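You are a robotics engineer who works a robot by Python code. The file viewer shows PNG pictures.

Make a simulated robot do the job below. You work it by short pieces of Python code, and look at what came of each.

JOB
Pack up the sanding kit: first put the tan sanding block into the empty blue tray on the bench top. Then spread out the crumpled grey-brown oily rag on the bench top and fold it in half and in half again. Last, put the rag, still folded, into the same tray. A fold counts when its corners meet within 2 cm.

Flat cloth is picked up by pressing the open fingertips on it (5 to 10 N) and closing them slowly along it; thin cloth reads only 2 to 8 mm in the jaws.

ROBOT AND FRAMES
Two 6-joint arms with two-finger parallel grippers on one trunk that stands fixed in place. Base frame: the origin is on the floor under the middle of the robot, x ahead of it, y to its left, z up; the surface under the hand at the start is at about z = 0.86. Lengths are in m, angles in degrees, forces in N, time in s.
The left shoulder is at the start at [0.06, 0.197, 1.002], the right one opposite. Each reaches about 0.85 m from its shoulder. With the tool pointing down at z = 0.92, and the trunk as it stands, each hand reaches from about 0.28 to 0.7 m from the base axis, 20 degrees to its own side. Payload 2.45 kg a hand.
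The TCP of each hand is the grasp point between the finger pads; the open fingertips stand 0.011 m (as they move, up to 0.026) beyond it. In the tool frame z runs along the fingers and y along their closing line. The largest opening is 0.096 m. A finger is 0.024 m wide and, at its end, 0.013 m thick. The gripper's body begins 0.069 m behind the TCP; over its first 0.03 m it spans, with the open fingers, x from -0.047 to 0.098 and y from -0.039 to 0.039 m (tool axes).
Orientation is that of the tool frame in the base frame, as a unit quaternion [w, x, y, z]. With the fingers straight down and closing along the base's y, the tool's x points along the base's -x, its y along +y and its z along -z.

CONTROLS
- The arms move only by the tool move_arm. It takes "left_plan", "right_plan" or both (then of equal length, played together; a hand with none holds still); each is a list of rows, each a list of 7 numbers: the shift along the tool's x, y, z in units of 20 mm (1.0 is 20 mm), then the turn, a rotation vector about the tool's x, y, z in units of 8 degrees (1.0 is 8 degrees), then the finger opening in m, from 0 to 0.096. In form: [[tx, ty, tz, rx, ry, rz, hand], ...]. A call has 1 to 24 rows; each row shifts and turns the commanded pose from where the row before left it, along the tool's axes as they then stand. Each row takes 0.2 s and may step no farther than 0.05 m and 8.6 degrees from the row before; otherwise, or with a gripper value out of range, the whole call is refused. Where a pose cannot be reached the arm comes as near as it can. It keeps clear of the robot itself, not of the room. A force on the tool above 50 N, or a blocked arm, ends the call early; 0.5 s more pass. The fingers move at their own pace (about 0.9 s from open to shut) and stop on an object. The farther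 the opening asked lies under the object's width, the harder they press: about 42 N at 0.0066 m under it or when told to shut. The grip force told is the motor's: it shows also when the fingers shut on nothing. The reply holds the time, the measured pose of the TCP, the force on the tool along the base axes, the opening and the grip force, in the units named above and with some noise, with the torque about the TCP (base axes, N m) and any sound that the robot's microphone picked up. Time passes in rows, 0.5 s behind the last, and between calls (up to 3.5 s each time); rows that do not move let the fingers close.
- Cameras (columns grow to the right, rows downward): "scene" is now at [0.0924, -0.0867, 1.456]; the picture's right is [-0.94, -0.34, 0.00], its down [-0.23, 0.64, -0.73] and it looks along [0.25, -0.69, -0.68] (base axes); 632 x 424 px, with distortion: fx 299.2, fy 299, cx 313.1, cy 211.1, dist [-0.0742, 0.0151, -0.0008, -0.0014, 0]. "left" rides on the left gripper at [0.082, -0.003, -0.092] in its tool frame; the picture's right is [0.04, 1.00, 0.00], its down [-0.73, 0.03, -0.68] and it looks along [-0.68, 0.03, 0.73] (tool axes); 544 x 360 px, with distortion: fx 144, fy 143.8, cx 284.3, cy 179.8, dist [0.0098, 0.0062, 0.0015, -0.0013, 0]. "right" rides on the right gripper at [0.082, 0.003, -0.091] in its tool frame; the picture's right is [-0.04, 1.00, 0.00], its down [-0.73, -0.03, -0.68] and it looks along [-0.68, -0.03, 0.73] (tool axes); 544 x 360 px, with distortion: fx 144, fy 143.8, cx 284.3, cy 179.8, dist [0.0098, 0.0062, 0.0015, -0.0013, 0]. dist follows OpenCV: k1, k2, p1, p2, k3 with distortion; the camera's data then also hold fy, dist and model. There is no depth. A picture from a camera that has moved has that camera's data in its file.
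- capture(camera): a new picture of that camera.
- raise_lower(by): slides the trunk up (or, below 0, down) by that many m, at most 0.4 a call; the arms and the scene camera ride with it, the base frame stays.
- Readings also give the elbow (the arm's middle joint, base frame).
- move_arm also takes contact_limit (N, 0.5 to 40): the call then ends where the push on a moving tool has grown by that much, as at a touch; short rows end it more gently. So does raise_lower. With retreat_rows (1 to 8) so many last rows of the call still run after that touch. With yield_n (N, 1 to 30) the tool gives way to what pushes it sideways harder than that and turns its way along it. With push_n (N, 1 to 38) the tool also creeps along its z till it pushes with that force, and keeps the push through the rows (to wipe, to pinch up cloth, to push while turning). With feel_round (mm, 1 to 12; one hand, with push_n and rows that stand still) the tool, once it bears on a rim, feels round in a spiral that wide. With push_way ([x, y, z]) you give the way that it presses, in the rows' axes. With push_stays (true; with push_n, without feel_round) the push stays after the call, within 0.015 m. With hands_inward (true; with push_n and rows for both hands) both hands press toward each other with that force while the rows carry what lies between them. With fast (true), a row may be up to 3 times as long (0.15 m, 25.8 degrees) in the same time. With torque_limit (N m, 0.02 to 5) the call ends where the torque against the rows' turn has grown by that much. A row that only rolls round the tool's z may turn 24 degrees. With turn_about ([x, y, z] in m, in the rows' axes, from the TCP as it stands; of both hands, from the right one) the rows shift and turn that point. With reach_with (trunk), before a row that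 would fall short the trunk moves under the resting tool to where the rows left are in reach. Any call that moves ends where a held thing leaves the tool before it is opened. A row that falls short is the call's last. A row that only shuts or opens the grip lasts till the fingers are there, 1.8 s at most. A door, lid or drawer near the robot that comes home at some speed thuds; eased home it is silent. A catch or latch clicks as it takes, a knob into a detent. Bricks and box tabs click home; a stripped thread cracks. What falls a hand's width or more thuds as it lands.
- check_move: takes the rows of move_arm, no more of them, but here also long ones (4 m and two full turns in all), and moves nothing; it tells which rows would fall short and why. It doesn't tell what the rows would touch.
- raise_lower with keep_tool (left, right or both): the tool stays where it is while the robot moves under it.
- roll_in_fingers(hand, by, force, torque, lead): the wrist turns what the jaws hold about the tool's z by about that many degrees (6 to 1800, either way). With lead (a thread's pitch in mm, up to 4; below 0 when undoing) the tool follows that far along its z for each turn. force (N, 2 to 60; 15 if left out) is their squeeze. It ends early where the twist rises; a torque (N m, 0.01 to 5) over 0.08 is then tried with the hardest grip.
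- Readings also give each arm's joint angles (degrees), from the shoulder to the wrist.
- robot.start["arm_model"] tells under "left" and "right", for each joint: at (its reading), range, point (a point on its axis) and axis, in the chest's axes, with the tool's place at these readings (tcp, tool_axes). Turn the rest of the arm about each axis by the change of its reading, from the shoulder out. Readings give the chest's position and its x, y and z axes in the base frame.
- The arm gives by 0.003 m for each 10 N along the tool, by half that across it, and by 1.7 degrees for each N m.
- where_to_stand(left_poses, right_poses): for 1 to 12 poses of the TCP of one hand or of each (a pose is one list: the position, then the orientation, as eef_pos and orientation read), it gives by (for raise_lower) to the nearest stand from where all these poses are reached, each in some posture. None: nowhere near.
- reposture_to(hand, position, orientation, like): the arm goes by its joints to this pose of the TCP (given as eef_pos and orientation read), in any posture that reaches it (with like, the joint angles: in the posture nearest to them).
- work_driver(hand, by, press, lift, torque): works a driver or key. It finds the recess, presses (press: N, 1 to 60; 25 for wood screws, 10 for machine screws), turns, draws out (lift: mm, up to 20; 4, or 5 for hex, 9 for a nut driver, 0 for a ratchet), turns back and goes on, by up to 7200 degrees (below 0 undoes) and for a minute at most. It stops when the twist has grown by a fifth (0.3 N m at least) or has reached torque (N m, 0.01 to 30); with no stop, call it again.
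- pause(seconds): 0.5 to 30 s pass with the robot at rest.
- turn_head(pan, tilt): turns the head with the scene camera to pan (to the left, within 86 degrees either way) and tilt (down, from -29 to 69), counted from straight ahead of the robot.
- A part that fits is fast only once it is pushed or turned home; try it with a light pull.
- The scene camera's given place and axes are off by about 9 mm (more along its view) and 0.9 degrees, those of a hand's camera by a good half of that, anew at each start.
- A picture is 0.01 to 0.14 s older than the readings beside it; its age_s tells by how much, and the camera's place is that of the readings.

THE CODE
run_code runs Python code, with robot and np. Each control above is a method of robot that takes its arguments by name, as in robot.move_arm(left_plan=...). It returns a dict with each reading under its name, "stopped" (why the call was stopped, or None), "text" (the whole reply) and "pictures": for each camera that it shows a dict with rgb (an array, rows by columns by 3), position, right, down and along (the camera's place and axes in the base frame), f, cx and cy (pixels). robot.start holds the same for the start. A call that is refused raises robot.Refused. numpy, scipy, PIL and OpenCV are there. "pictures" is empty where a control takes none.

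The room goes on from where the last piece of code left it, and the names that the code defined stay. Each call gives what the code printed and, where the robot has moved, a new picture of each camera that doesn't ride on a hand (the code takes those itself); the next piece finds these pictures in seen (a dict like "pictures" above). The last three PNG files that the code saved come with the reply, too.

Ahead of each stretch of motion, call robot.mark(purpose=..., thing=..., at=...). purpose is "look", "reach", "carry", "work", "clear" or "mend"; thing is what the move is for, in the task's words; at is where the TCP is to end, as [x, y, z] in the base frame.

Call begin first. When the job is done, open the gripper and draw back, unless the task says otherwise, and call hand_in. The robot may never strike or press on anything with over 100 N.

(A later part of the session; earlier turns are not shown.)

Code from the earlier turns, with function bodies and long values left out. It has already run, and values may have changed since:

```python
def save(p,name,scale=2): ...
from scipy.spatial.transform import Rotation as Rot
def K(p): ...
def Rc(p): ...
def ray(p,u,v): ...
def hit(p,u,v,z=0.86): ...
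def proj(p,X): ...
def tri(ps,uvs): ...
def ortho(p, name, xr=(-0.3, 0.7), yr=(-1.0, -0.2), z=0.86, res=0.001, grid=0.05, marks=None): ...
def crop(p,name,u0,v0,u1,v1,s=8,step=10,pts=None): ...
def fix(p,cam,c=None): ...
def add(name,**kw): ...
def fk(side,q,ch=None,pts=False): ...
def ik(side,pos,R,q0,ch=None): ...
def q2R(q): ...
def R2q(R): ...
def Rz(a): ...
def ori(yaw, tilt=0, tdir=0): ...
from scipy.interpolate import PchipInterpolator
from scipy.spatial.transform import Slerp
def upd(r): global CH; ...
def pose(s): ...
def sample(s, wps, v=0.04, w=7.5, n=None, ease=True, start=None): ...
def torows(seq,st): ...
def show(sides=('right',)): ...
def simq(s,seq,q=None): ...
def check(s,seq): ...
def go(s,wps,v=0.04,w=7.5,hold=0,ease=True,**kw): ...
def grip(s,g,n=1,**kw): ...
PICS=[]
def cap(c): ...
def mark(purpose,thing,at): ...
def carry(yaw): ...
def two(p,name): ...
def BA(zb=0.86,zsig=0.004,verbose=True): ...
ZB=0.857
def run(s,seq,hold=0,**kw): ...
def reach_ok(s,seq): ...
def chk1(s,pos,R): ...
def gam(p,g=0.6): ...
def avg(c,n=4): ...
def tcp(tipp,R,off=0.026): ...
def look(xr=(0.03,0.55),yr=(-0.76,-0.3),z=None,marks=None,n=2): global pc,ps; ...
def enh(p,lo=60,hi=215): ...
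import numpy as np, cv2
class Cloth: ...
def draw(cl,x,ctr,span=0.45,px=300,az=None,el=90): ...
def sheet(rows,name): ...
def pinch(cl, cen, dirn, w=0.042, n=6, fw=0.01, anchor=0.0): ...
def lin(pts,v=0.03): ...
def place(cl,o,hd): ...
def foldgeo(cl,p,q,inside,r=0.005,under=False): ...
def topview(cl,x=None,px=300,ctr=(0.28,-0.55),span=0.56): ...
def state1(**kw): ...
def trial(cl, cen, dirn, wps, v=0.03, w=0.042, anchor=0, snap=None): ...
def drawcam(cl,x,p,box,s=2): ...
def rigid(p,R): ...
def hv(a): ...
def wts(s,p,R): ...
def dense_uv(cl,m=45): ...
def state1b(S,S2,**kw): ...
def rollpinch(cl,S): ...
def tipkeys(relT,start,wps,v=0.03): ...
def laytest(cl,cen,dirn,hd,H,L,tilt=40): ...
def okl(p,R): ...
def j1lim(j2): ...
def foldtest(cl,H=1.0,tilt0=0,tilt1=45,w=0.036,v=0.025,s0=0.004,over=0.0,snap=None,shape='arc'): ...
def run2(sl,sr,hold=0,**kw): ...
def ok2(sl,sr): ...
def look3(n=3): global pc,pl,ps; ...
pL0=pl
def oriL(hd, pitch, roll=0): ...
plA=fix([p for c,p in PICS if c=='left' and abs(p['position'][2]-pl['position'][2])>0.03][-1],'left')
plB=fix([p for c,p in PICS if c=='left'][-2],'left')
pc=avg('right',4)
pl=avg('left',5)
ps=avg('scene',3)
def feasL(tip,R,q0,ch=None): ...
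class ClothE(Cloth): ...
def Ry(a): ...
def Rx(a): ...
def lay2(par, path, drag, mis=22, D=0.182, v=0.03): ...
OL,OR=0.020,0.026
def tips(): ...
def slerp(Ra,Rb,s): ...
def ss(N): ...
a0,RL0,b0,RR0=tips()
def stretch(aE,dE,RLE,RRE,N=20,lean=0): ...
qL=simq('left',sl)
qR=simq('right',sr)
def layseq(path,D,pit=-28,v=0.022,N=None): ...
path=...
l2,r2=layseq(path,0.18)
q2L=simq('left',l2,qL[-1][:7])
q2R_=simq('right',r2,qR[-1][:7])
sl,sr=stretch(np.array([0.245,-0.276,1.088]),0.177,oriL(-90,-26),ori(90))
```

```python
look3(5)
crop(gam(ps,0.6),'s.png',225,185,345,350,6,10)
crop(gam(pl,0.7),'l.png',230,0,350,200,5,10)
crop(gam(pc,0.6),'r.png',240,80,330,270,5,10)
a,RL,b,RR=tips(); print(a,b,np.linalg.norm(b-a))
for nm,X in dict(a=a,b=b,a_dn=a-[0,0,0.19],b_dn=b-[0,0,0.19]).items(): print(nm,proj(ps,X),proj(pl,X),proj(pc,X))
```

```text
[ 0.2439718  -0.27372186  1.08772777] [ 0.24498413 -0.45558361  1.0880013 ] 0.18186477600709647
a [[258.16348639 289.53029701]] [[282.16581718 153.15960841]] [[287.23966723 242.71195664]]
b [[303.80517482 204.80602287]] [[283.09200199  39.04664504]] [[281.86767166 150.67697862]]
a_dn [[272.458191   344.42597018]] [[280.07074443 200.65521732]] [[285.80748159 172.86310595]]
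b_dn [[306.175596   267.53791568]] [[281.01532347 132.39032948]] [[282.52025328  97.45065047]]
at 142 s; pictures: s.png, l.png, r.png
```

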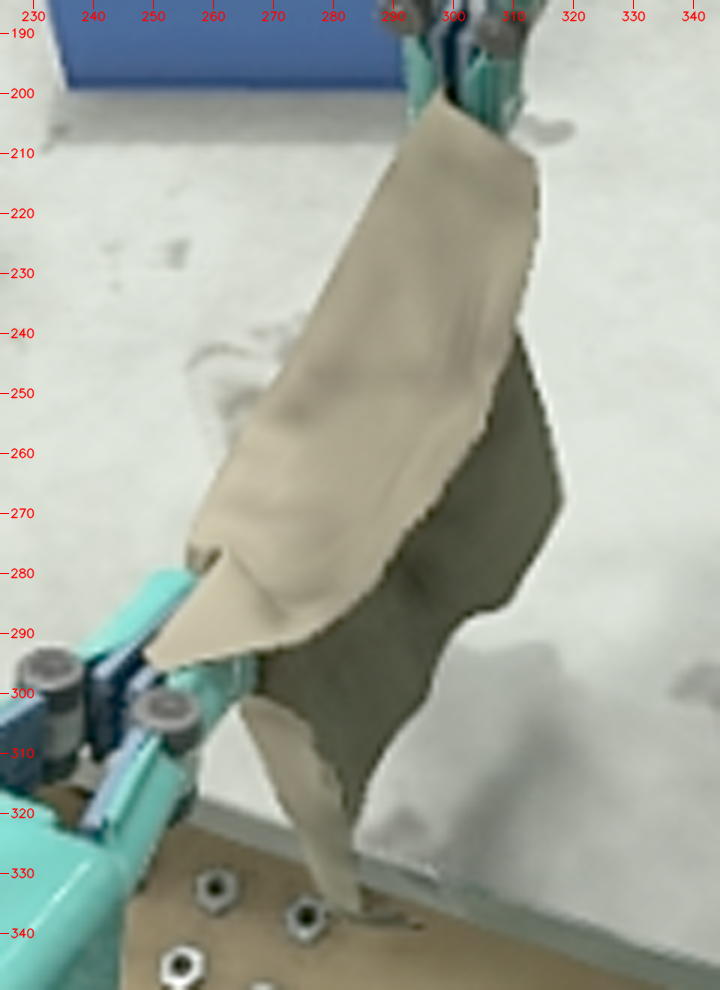

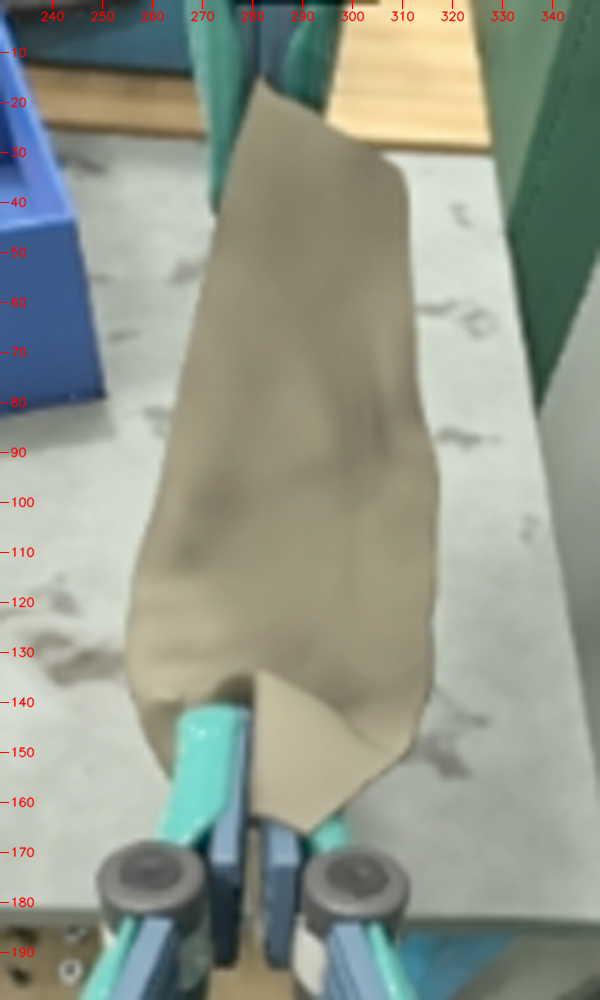

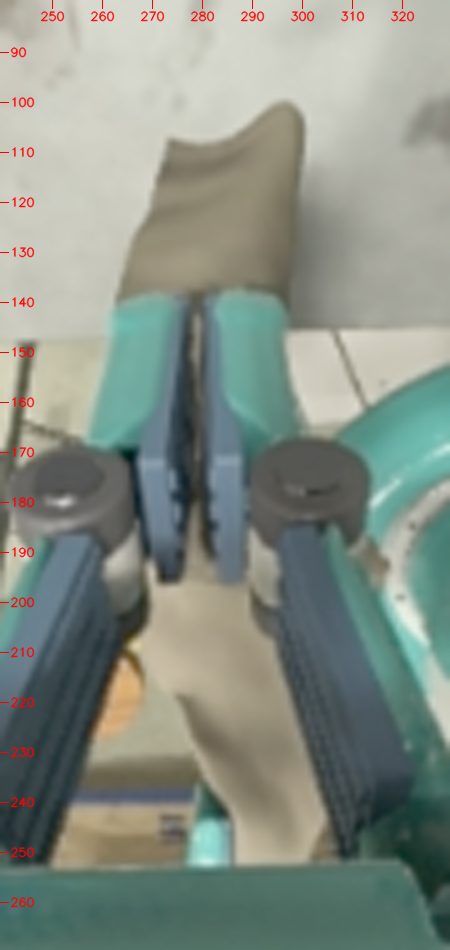

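```python
def tri0(pics,uv):
    X,e=tri(pics,uv); return np.array(X),max(e)
F={}
for nm,uv in dict(P1=[(298,200.5),(282,15)],P2=[(313.5,211),(310,32)],P5=[(275,291),(311,149)],P6=[(251,296),(291,166)],P7=[(248.5,293),(281,163)],Q=[(262,276),(281,134)]).items():
    F[nm],e=tri0([ps,pl],uv); print(nm,np.round(F[nm],4),round(e,4))
def curve(pa,ca,pb,cb):
    cb=np.array(cb,float); t=np.r_[0,np.cumsum(np.linalg.norm(np.diff(cb,axis=0),axis=1))]; cbd=np.c_[np.interp(np.arange(0,t[-1],0.5),t,cb[:,0]),np.interp(np.arange(0,t[-1],0.5),t,cb[:,1])]
    out=[]
    for u in ca:
        res=[tri0([pa,pb],[u,tuple(w)]) for w in cbd]; k=int(np.argmin([r[1] for r in res])); out.append(res[k][0]); print(u,np.round(cbd[k]),np.round(res[k][0],4),round(res[k][1],4))
    return np.array(out)
E_=curve(ps,[(314,222),(311,237),(305,257),(297,268),(288,280),(282,286)],pl,[(310,32),(311,50),(313,78),(317,95),(317,118),(316,135),(311,149),(291,166)])
print('ridge'); G_=curve(ps,[(288,219),(277,240),(267,255),(260,267),(256,275)],pl,[(282,15),(274,38),(268,70),(261,100),(256,120),(255,132),(257,143)])
print('A fold',tri0([ps,pc],[(318,268),(298,100)]))
for z in (0.86,0.88,0.9,0.92,0.95): print(z,'scene',[np.round(hit(ps,u,v,z)[:2],3).tolist() for u,v in [(318,268),(309,285),(301,288),(295,302),(284,320),(284,336),(295,339)]],'right',[np.round(hit(pc,u,v,z)[:2],3).tolist() for u,v in [(298,100),(273,107)]])
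```

```text
P1 [ 0.2462 -0.4324  1.1182] 0.0007
P2 [ 0.2148 -0.4231  1.1107] 0.0007
P5 [ 0.2185 -0.2751  1.0947] 0.0005
P6 [ 0.238  -0.2488  1.1126] 0.0008
P7 [ 0.2451 -0.2538  1.1076] 0.001
Q [ 0.2457 -0.2913  1.094 ] 0.0007
(314, 222) [311.  51.] [ 0.2107 -0.4126  1.0973] 0.0001
(311, 237) [313.  74.] [ 0.2078 -0.3893  1.0865] 0.0
(305, 257) [317.  99.] [ 0.2041 -0.3515  1.0822] 0.0
(297, 268) [317. 113.] [ 0.207 -0.326  1.086] 0.0001
(288, 280) [316. 130.] [ 0.2105 -0.3006  1.0895] 0.0
(282, 286) [315. 139.] [ 0.2137 -0.2875  1.092 ] 0.0
ridge
(288, 219) [269.  63.] [ 0.2634 -0.4246  1.0756] 0.0
(277, 240) [262.  98.] [ 0.276  -0.3985  1.0431] 0.0
(267, 255) [257. 118.] [ 0.2826 -0.3684  1.0335] 0.0
(260, 267) [255. 132.] [ 0.2826 -0.3412  1.0339] 0.0001
(256, 275) [257. 141.] [ 0.2773 -0.319   1.0435] 0.0
A fold (array([ 0.21694096, -0.45367005,  0.91166435]), np.float64(0.00031348544387407493))
0.86 scene [[0.228, -0.489], [0.232, -0.438], [0.247, -0.424], [0.247, -0.387], [0.253, -0.341], [0.239, -0.31], [0.216, -0.311]] right [[0.213, -0.441], [0.267, -0.43]]
0.88 scene [[0.224, -0.475], [0.228, -0.426], [0.242, -0.413], [0.242, -0.377], [0.247, -0.333], [0.234, -0.302], [0.212, -0.304]] right [[0.215, -0.446], [0.265, -0.435]]
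0.9 scene [[0.219, -0.462], [0.223, -0.414], [0.237, -0.402], [0.236, -0.367], [0.242, -0.324], [0.23, -0.295], [0.208, -0.296]] right [[0.216, -0.451], [0.264, -0.44]]
0.92 scene [[0.215, -0.448], [0.219, -0.402], [0.232, -0.39], [0.231, -0.357], [0.237, -0.316], [0.225, -0.287], [0.204, -0.289]] right [[0.218, -0.456], [0.262, -0.446]]
0.95 scene [[0.208, -0.428], [0.212, -0.385], [0.224, -0.373], [0.224, -0.342], [0.229, -0.303], [0.218, -0.276], [0.198, -0.278]] right [[0.22, -0.463], [0.26, -0.454]]
at 142 s; pictures: none, as the robot has not moved
```

```python
p,R=pose('right'); tg=p+[0,-0.024,0]
mark('work','grey-brown oily rag',tg)
go('right',[(tg,R,0.0)],v=0.008,hold=3)
look3(4); show(['left'])
crop(gam(ps,0.6),'s.png',225,175,345,350,6,10)
crop(gam(pl,0.7),'l.png',230,0,350,200,5,10)
crop(gam(pc,0.6),'r.png',240,80,330,270,5,10)
a,RL,b,RR=tips(); print(a,b,np.linalg.norm(b-a))
```

```text
right p [ 0.246  -0.4791  1.1143] z [ 0.01 -0.01 -1.  ] y [-1.   -0.   -0.01] F [-0.1, -0.4, -0.8] w 0.0025 gf 41.1 q [38.8, -12.8, 0.0, 94.5, -15.7, 85.1, -129.5]
t 143.2 stopped None chest z 1.0007 ["right joints allow a turn about the tool's z of: [300.0, -40.0]"]
left p [ 0.2439 -0.2558  1.0963] z [ 0.   -0.9  -0.43] y [-1. -0. -0.] F [-0.1, -0.3, 0.9] w 0.0014 gf 41.8 q [-58.7, 21.3, 0.0, 121.5, 96.9, 21.4, 59.0]
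t 143.2 stopped None chest z 1.0007 ["right joints allow a turn about the tool's z of: [300.0, -40.0]"]
[ 0.2439718  -0.27382186  1.08762777] [ 0.2461471  -0.47924689  1.08830083] 0.20543765204982256
at 144 s; pictures: scene, s.png, l.png, r.png
```

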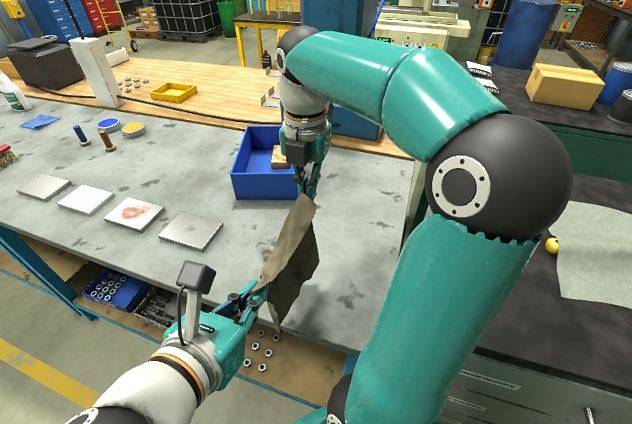

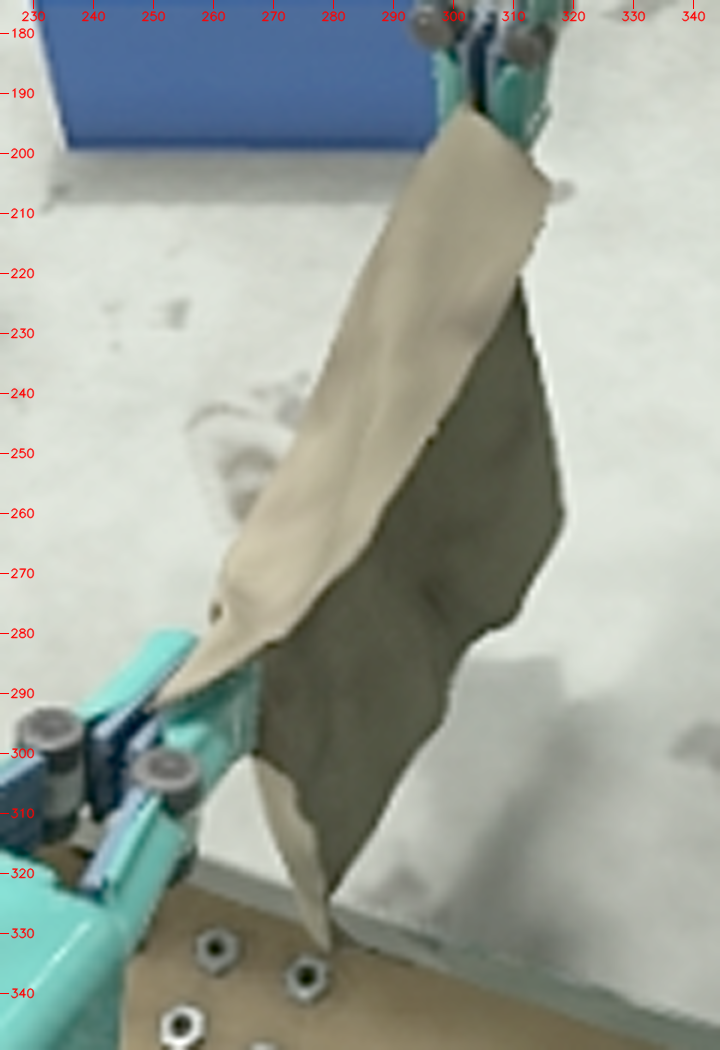

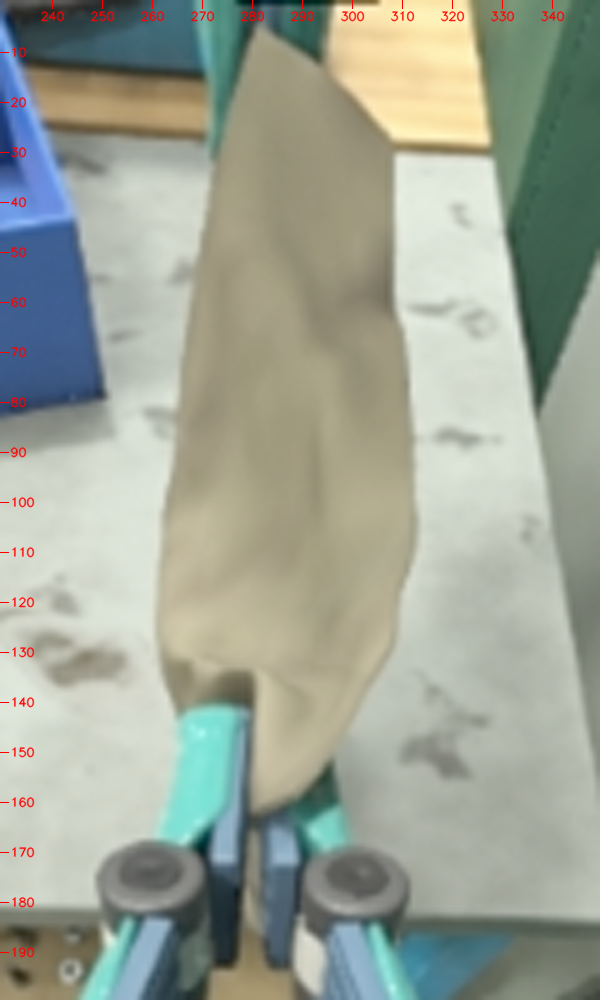

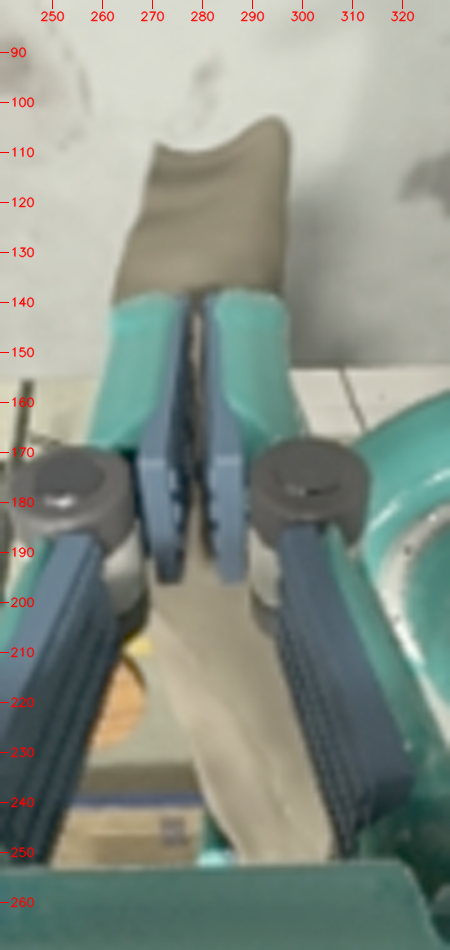

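```python
F={}
for nm,uv in dict(P1=[(303,192),(281.5,4.5)],P2=[(316,205),(308,28)],P7=[(250,292),(281,162)],Q=[(261.5,274),(280,133)]).items():
    F[nm],e=tri0([ps,pl],uv); print(nm,np.round(F[nm],4),round(e,4))
E_=curve(ps,[(315,211),(310,222),(303,236),(296,248),(285,266),(278,273),(272,280),(261,286)],pl,[(308,28),(308,60),(311,80),(312.5,103),(309,118),(308,128),(299,145),(290,158),(281,162)])
P=np.r_[[F['P2']],E_,[F['P7']]]; print('len',np.linalg.norm(np.diff(P,axis=0),axis=1).sum(),np.linalg.norm(F['P1']-F['P2']))
print('ridge'); G_=curve(ps,[(293,203),(284,222),(276,244),(268,256),(262,266)],pl,[(281.5,4.5),(274,25),(268,60),(264,95),(261,122),(262,133),(265,141)])
print('A fold',tri0([ps,pc],[(318.5,260),(295,103)]))
print('A',[np.round(hit(pc,270.5,108,z),3) for z in (0.88,0.9,0.92,0.94)])
for z in (0.88,0.9,0.92,0.95): print(z,'scene',[np.round(hit(ps,u,v,z)[:2],3).tolist() for u,v in [(318.5,260),(310,278),(302,283),(298,294),(280,322),(280,333)]])
# sheet seen from the side, as the hand cameras give it
crop(gam(ps,0.5),'s.png',280,175,335,235,14,5)
```

```text
P1 [ 0.2468 -0.4568  1.1174] 0.001
P2 [ 0.216  -0.4408  1.1074] 0.0015
P7 [ 0.2452 -0.2568  1.1045] 0.0014
Q [ 0.247  -0.2928  1.0946] 0.0015
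(315, 211) [308.  34.] [ 0.2151 -0.4303  1.1049] 0.0
(310, 222) [308.  50.] [ 0.2156 -0.4068  1.1014] 0.0
(303, 236) [309.  68.] [ 0.2158 -0.3752  1.1011] 0.0
(296, 248) [311.  83.] [ 0.216  -0.347   1.1043] 0.0001
(285, 266) [311. 108.] [ 0.2183 -0.3111  1.1057] 0.0
(278, 273) [309. 119.] [ 0.2218 -0.2957  1.1079] 0.0001
(272, 280) [306. 131.] [ 0.2246 -0.2825  1.1086] 0.0
(261, 286) [300. 143.] [ 0.2314 -0.2653  1.1159] 0.0001
len 0.19966184105501447 0.036105133590866374
ridge
(293, 203) [273.  30.] [ 0.2573 -0.4371  1.1046] 0.0
(284, 222) [267.  66.] [ 0.2651 -0.4116  1.0801] 0.0
(276, 244) [263. 101.] [ 0.2722 -0.3866  1.047 ] 0.0001
(268, 256) [262. 115.] [ 0.2719 -0.3548  1.052 ] 0.0001
(262, 266) [261. 127.] [ 0.2701 -0.3301  1.057 ] 0.0001
A fold (array([ 0.22279036, -0.47317971,  0.91327681]), np.float64(0.000709184086868873))
A [array([ 0.272, -0.457,  0.88 ]), array([ 0.27 , -0.463,  0.9  ]), array([ 0.268, -0.468,  0.92 ]), array([ 0.266, -0.474,  0.94 ])]
0.88 scene [[0.23, -0.497], [0.232, -0.444], [0.244, -0.426], [0.242, -0.397], [0.253, -0.326], [0.244, -0.305]]
0.9 scene [[0.225, -0.483], [0.227, -0.431], [0.239, -0.414], [0.237, -0.386], [0.248, -0.318], [0.239, -0.298]]
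0.92 scene [[0.221, -0.469], [0.222, -0.419], [0.234, -0.402], [0.232, -0.376], [0.242, -0.309], [0.234, -0.29]]
0.95 scene [[0.214, -0.447], [0.215, -0.4], [0.226, -0.384], [0.225, -0.359], [0.234, -0.297], [0.226, -0.279]]
at 144 s; pictures: s.png
```

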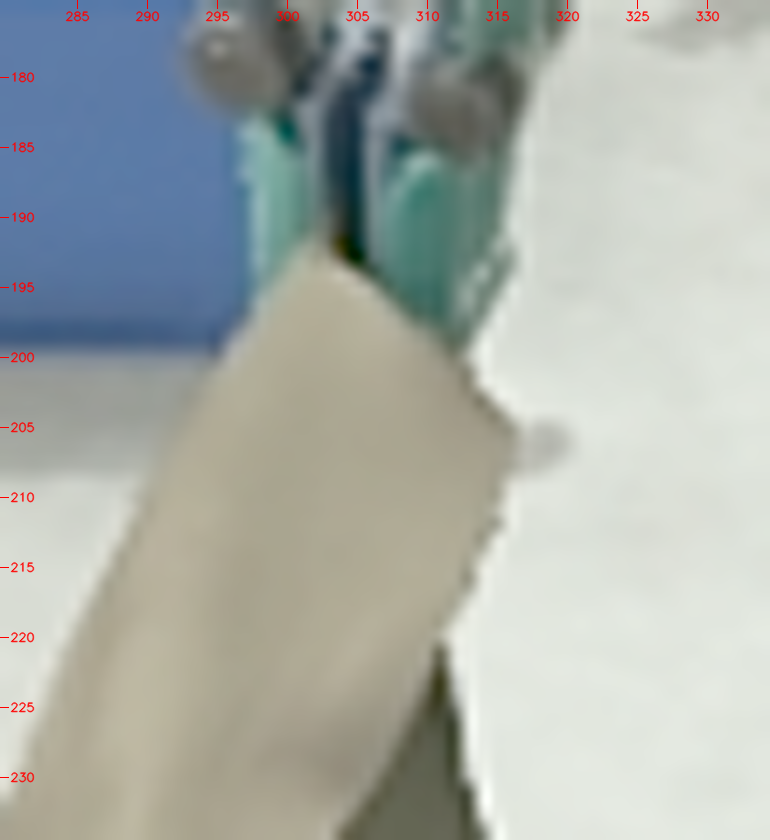

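```python
ims=[]
for p_ in (pL0,plA,plB):
    ims.append(cv2.resize(np.asarray(gam(p_,0.6)['rgb']).astype(np.uint8)[0:260,200:420],None,fx=2.5,fy=2.5,interpolation=cv2.INTER_CUBIC))
sheet([ims],'a.png')
pc=avg('right',8)
crop(gam(pc,0.5),'r.png',250,95,320,215,9,10)
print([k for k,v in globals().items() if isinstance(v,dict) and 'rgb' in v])
```

```text
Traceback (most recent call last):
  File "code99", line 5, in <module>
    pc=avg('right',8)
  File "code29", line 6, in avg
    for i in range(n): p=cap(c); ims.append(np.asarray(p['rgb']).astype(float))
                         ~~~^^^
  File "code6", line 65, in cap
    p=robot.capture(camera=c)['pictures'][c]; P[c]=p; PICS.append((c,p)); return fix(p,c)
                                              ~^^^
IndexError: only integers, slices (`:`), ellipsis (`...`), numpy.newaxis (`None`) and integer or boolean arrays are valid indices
at 144 s; pictures: a.png
```

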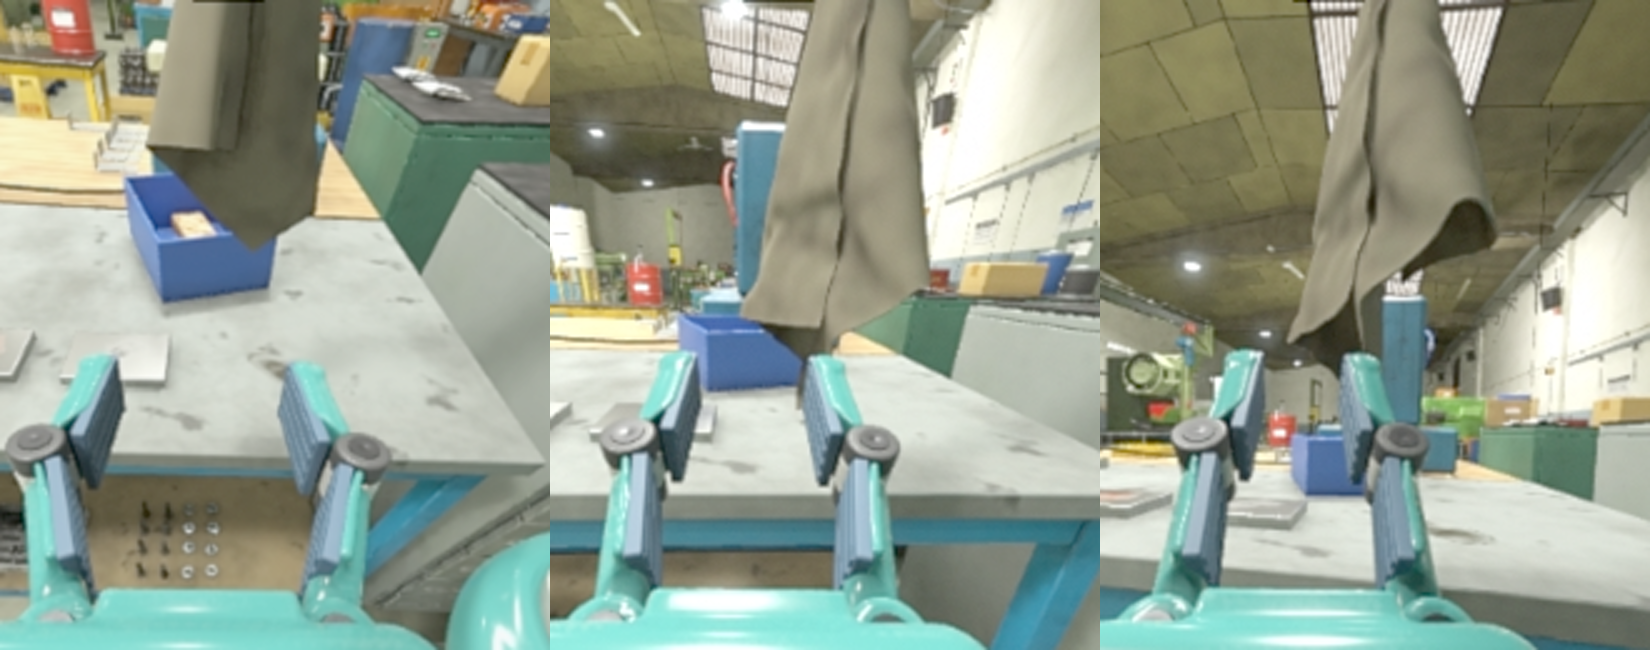

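```python
P={}
def av(ids): 
    p=fix(dict(PICS[ids[0]][1]),PICS[ids[0]][0]); p=dict(p); p['rgb']=np.mean([np.asarray(PICS[i][1]['rgb']).astype(float) for i in ids],0).astype(np.uint8); return p
def tile(p,u0,v0,w,h,s,g=0.6):
    im=np.asarray(gam(p,g)['rgb']).astype(np.uint8); im=cv2.copyMakeBorder(im,200,200,200,200,cv2.BORDER_CONSTANT)
    return cv2.resize(im[v0+200:v0+h+200,u0+200:u0+w+200],None,fx=s,fy=s,interpolation=cv2.INTER_CUBIC)
sheet([[tile(av([105]),190,60,180,150,3),tile(av([117]),190,60,180,150,3),tile(av([118]),190,60,180,150,3)],[tile(av([145]),190,60,180,150,3),tile(av([170]),190,60,180,150,3),tile(av([216]),190,60,180,150,3)]],'a.png')
sheet([[tile(av(i),0,60,260,300,2) for i in ([121,122,123],[149,150,151],[173,174,175])]],'b.png')
sheet([[tile(av(i),50,165,110,120,7,0.45) for i in ([220,221,222,223],[173,174,175])]],'c.png')
```

```text
at 144 s; pictures: a.png, b.png, c.png
```

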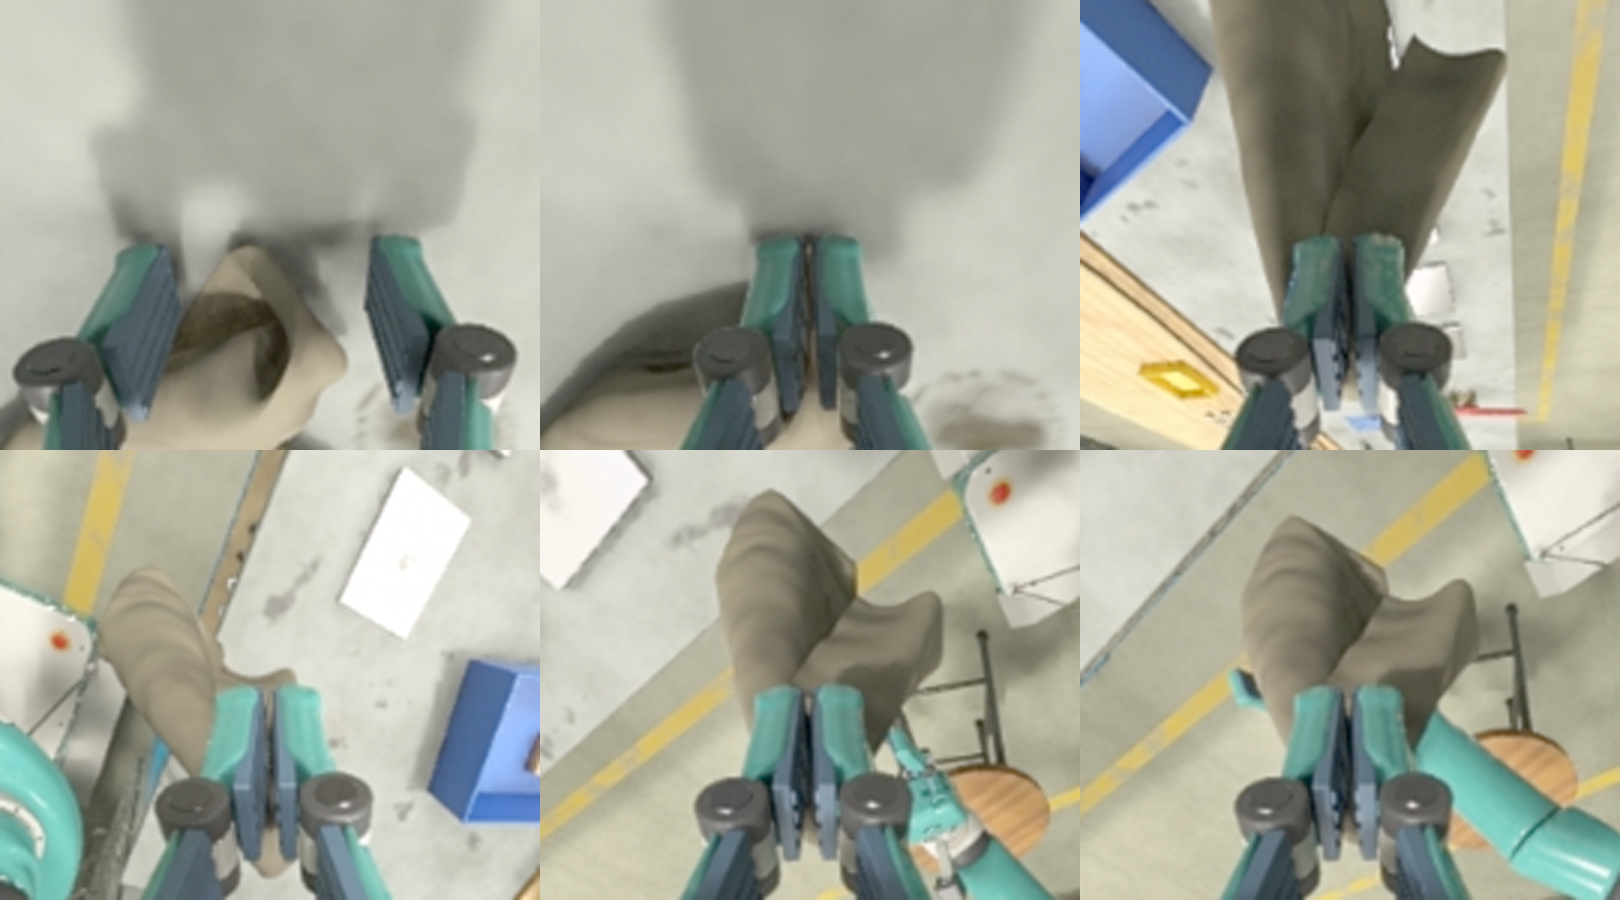

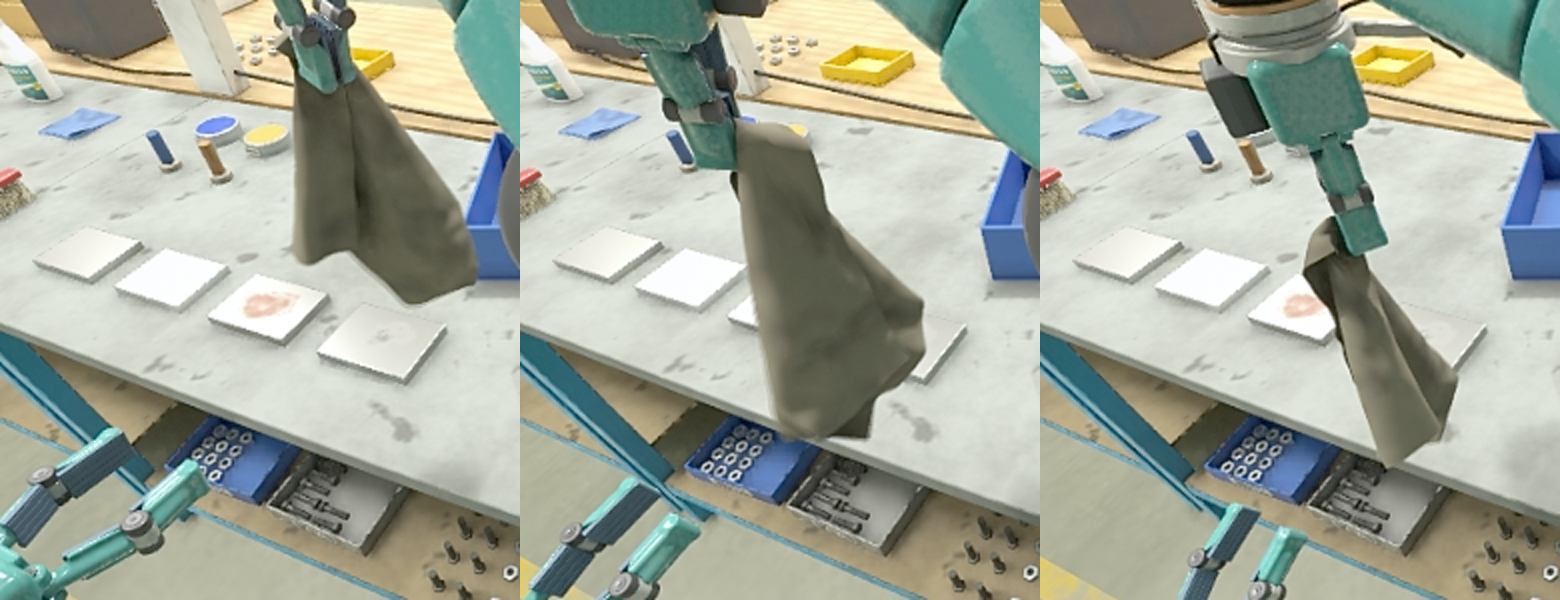

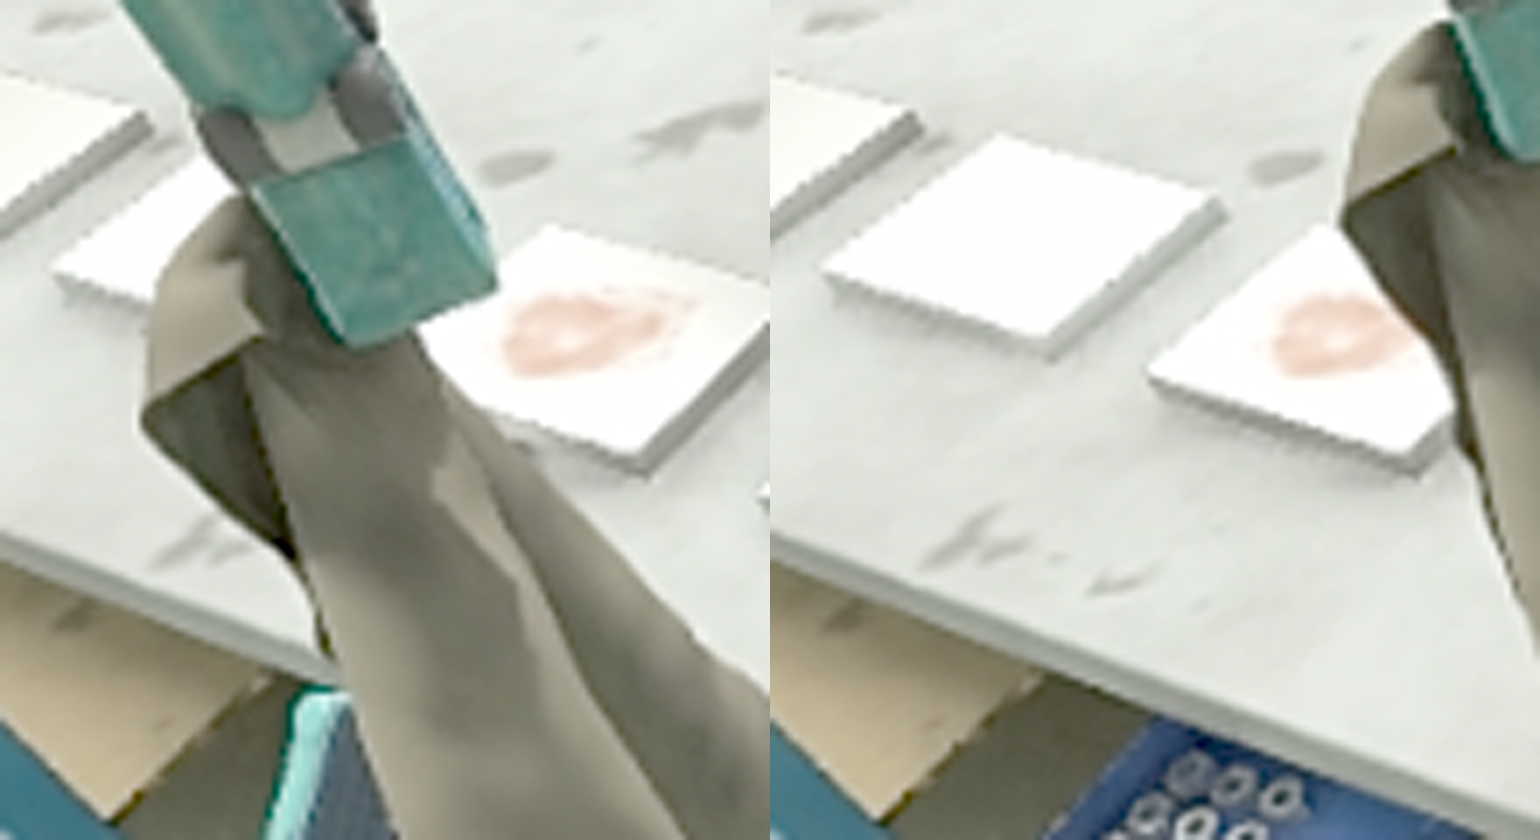

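```python
p,R=pose('right'); tg=np.array([0.245,p[1]-0.014,p[2]])
mark('work','grey-brown oily rag',tg)
seq=sample('right',[(tg,ori(35),0.0)],v=0.004,w=6.5)
print(len(seq),reach_ok('right',seq))
run('right',seq,hold=3,contact_limit=3.0)
look3(4); show(['left'])
crop(gam(ps,0.6),'s.png',225,165,345,350,6,10)
crop(gam(pl,0.7),'l.png',230,0,350,200,5,10)
crop(gam(pc,0.6),'r.png',230,80,370,270,5,10)
a,RL,b,RR=tips(); print(a,b,np.linalg.norm(b-a))
```

```text
10 True
right p [ 0.246  -0.4939  1.1143] z [ 0.  0. -1.] y [-0.58  0.82  0.  ] F [-0.3, -0.6, 0.5] w 0.0025 gf 41.7 q [41.5, -10.9, 0.0, 91.6, -14.8, 85.9, -77.4]
t 146.6 stopped None chest z 1.0007 ["right joints allow a turn about the tool's z of: [250.0, -90.0]"]
left p [ 0.2439 -0.2559  1.0963] z [ 0.   -0.9  -0.43] y [-1. -0. -0.] F [-0.1, -0.5, -0.1] w 0.0014 gf 41.6 q [-58.8, 21.4, 0.0, 121.5, 96.9, 21.4, 59.0]
t 146.6 stopped None chest z 1.0007 ["right joints allow a turn about the tool's z of: [250.0, -90.0]"]
[ 0.2439718  -0.27392186  1.08762777] [ 0.24603373 -0.49383468  1.0883001 ] 0.21992351314613984
at 147 s; pictures: scene, s.png, l.png, r.png
```

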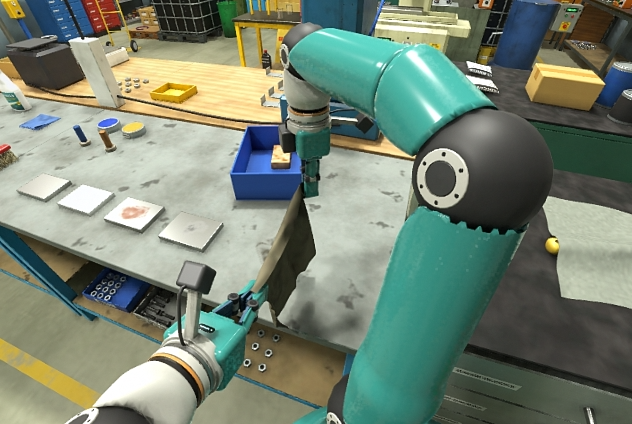

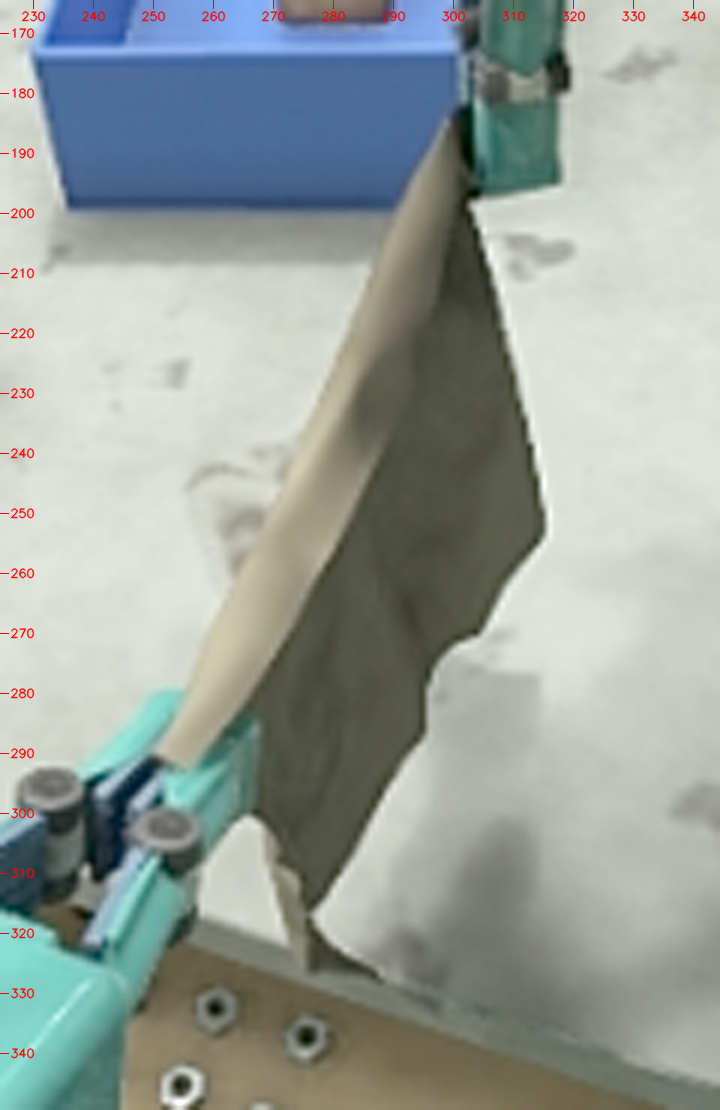

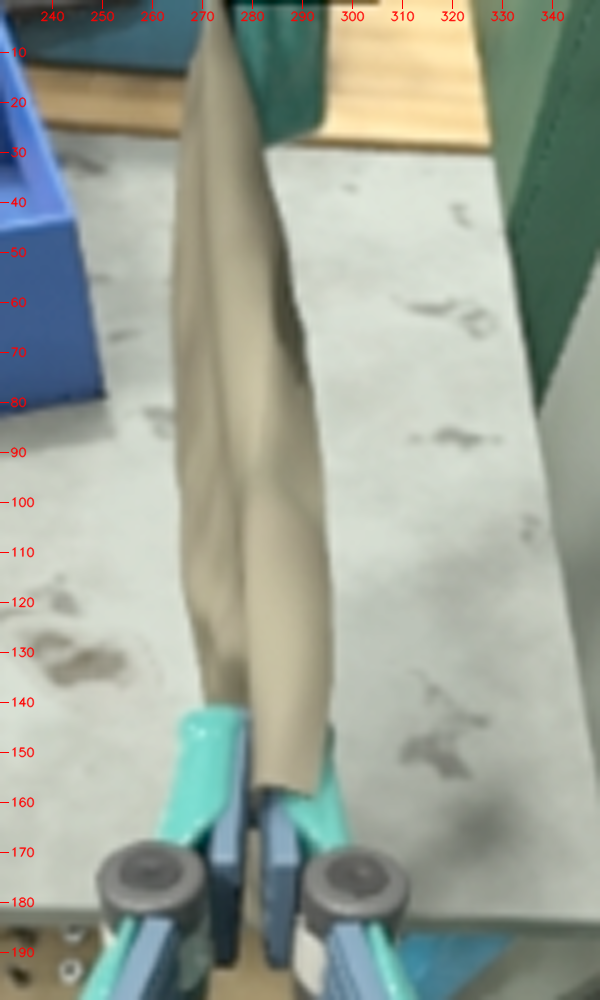

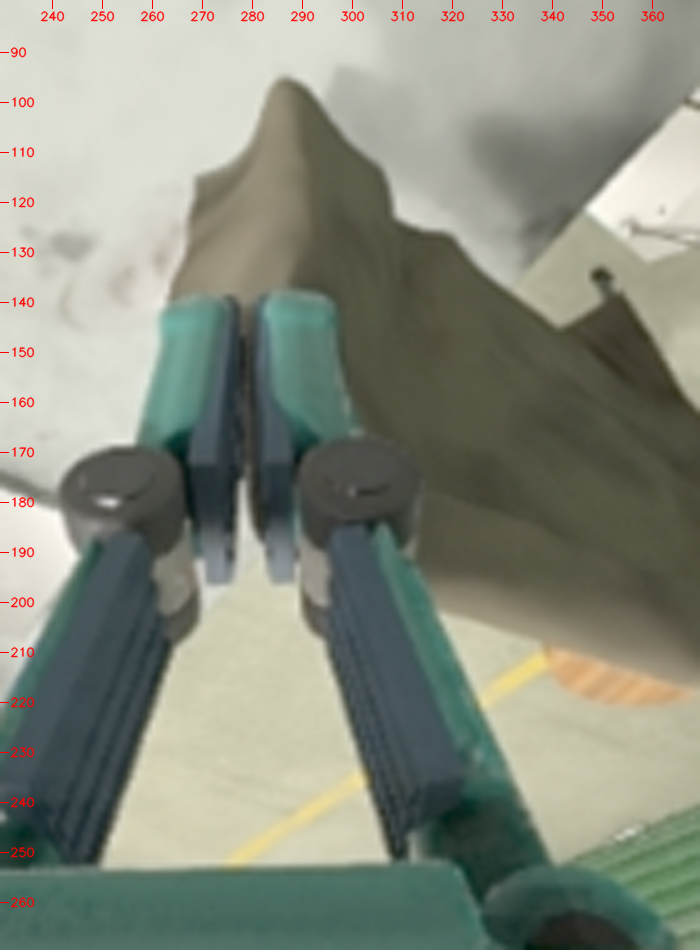

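```python
crop(gam(pc,0.55),'r.png',240,70,460,270,5,10)
for nm,uv in dict(fold=[(315.3,252.5),(286.5,95)],k1=[(304.5,269.5),(306,113)],k2=[(297,275),(308.5,123)],k3=[(295.3,286),(320,126.5)],k4=[(276.5,316),(341.5,145)],D=[(288,327.5),(350,136)]).items():
    X,e=tri0([ps,pc],uv); print(nm,np.round(X,3),round(e,4))
print('A',[np.round(hit(pc,268.5,115,z),3) for z in (0.88,0.9,0.92,0.94)])
# side view of the sheet plane
def hitx(p,u,v,x):
    a=hit(p,u,v,0.5); o=np.array(p['position']); d=a-o; return o+d*(x-o[0])/d[0]
Y,Z=np.meshgrid(np.arange(-0.22,-0.56,-0.0005),np.arange(1.15,0.85,-0.0005)); G=np.c_[np.full(Y.size,0.247),Y.ravel(),Z.ravel()]
ims=[]
for p_ in (pc,ps):
    uv=proj(p_,G).reshape(*Y.shape,2).astype(np.float32); ims.append(cv2.remap(np.asarray(gam(p_,0.55)['rgb']).astype(np.uint8),uv[...,0],uv[...,1],cv2.INTER_CUBIC))
sheet([ims],'a.png')
```

```text
fold [ 0.235 -0.488  0.917] 0.0002
k1 [ 0.242 -0.44   0.913] 0.001
k2 [ 0.253 -0.423  0.91 ] 0.0002
k3 [ 0.247 -0.398  0.908] 0.0005
k4 [ 0.255 -0.325  0.905] 0.0028
D [ 0.23  -0.316  0.891] 0.0012
A [array([ 0.293, -0.494,  0.88 ]), array([ 0.287, -0.496,  0.9  ]), array([ 0.28 , -0.498,  0.92 ]), array([ 0.274, -0.5  ,  0.94 ])]
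at 147 s; pictures: r.png, a.png
```

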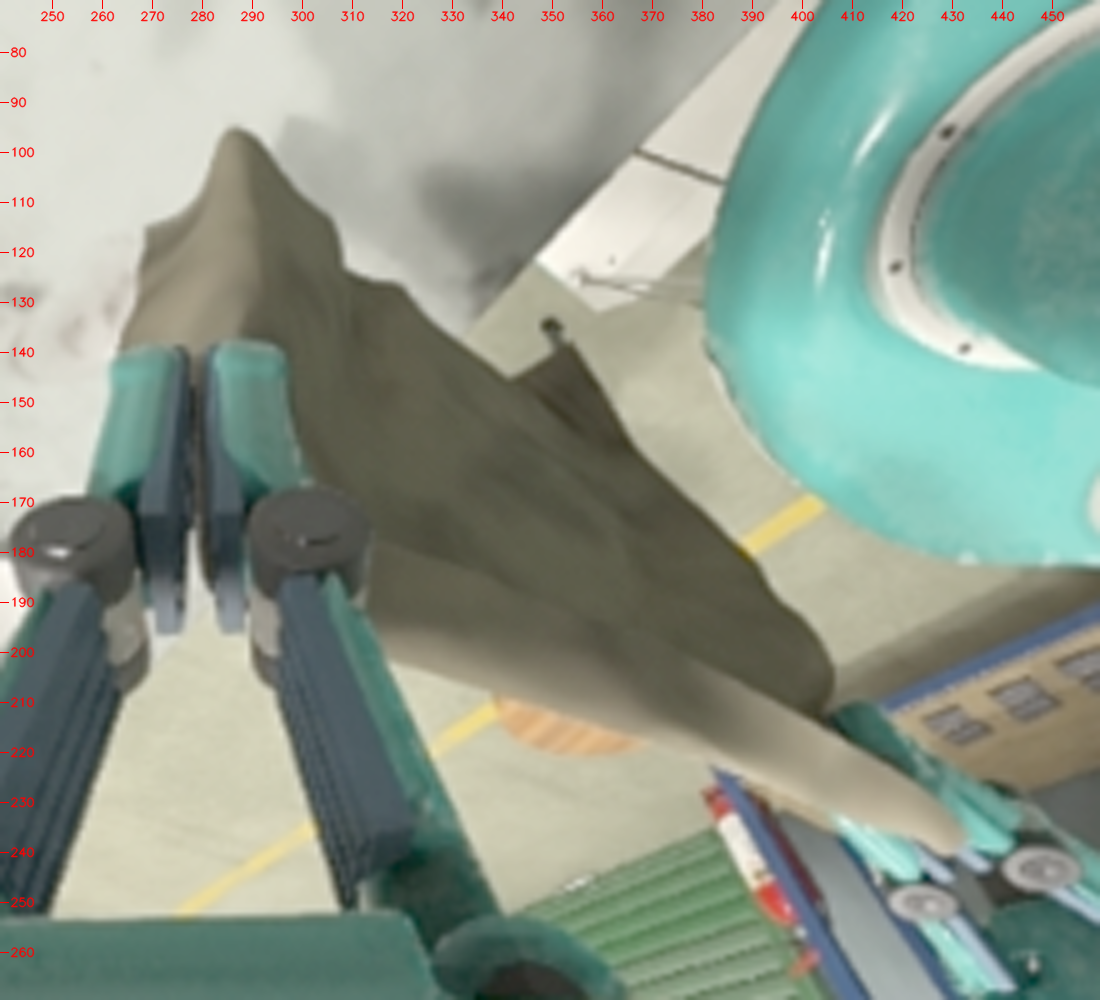

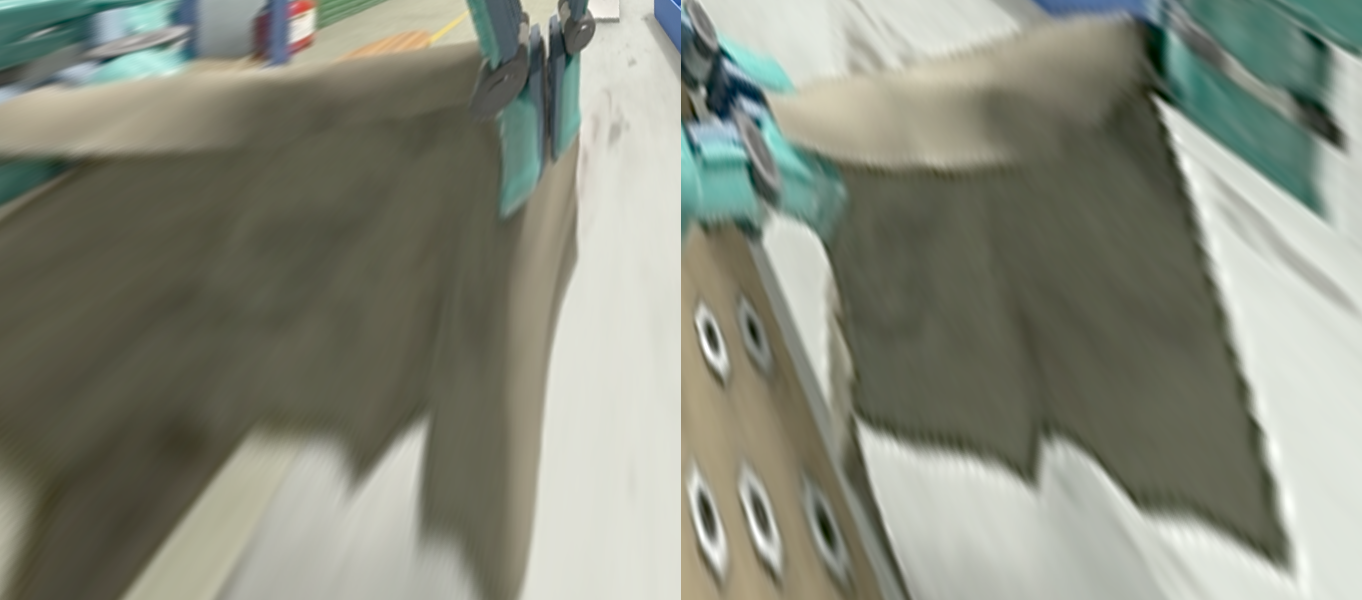

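```python
p,R=pose('right'); tg=np.array([0.243,p[1]-0.003,p[2]])
mark('work','grey-brown oily rag',tg)
seq=sample('right',[(tg,ori(3),0.0)],v=0.004,w=6.0)
print(len(seq),reach_ok('right',seq))
run('right',seq,hold=3,contact_limit=3.0)
look3(4); show(['left'])
crop(gam(ps,0.6),'s.png',225,165,345,350,6,10)
crop(gam(pl,0.7),'l.png',230,0,350,200,5,10)
crop(gam(pc,0.55),'r.png',240,50,480,250,5,10)
a,RL,b,RR=tips(); print(a,b,np.linalg.norm(b-a))
```

```text
7 True
right p [ 0.2445 -0.4954  1.1132] z [-0.    0.01 -1.  ] y [-0.26  0.97  0.01] F [0.2, 1.2, -1.3] w 0.0025 gf 42.1 q [42.0, -10.8, 0.0, 91.6, -14.7, 85.9, -57.7]
t 148.4 stopped stopped in row 6 (right hand): the force on the tool changed by as much as was asked; the commanded pose now lies on the row's line, as far along as the tool got chest z 1.0007 ["right joints allow a turn about the tool's z of: [230.0, -110.0]", "stopped in row 6 (right hand): the force on the tool changed by as much as was asked; the commanded pose now lies on the row's line, as far along as the tool got"]
left p [ 0.2453 -0.2582  1.0957] z [ 0.   -0.9  -0.43] y [-1. -0. -0.] F [0.8, -2.6, 0.5] w 0.0014 gf 41.7 q [-58.8, 21.7, 0.0, 121.3, 97.1, 21.4, 58.8]
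t 148.4 stopped stopped in row 6 (right hand): the force on the tool changed by as much as was asked; the commanded pose now lies on the row's line, as far along as the tool got chest z 1.0007 ["right joints allow a turn about the tool's z of: [230.0, -110.0]", "stopped in row 6 (right hand): the force on the tool changed by as much as was asked; the commanded pose now lies on the row's line, as far along as the tool got"]
[ 0.2453718  -0.27622186  1.08702777] [ 0.24447955 -0.49524529  1.08720047] 0.21902531589322327
at 150 s; pictures: scene, s.png, l.png, r.png
```

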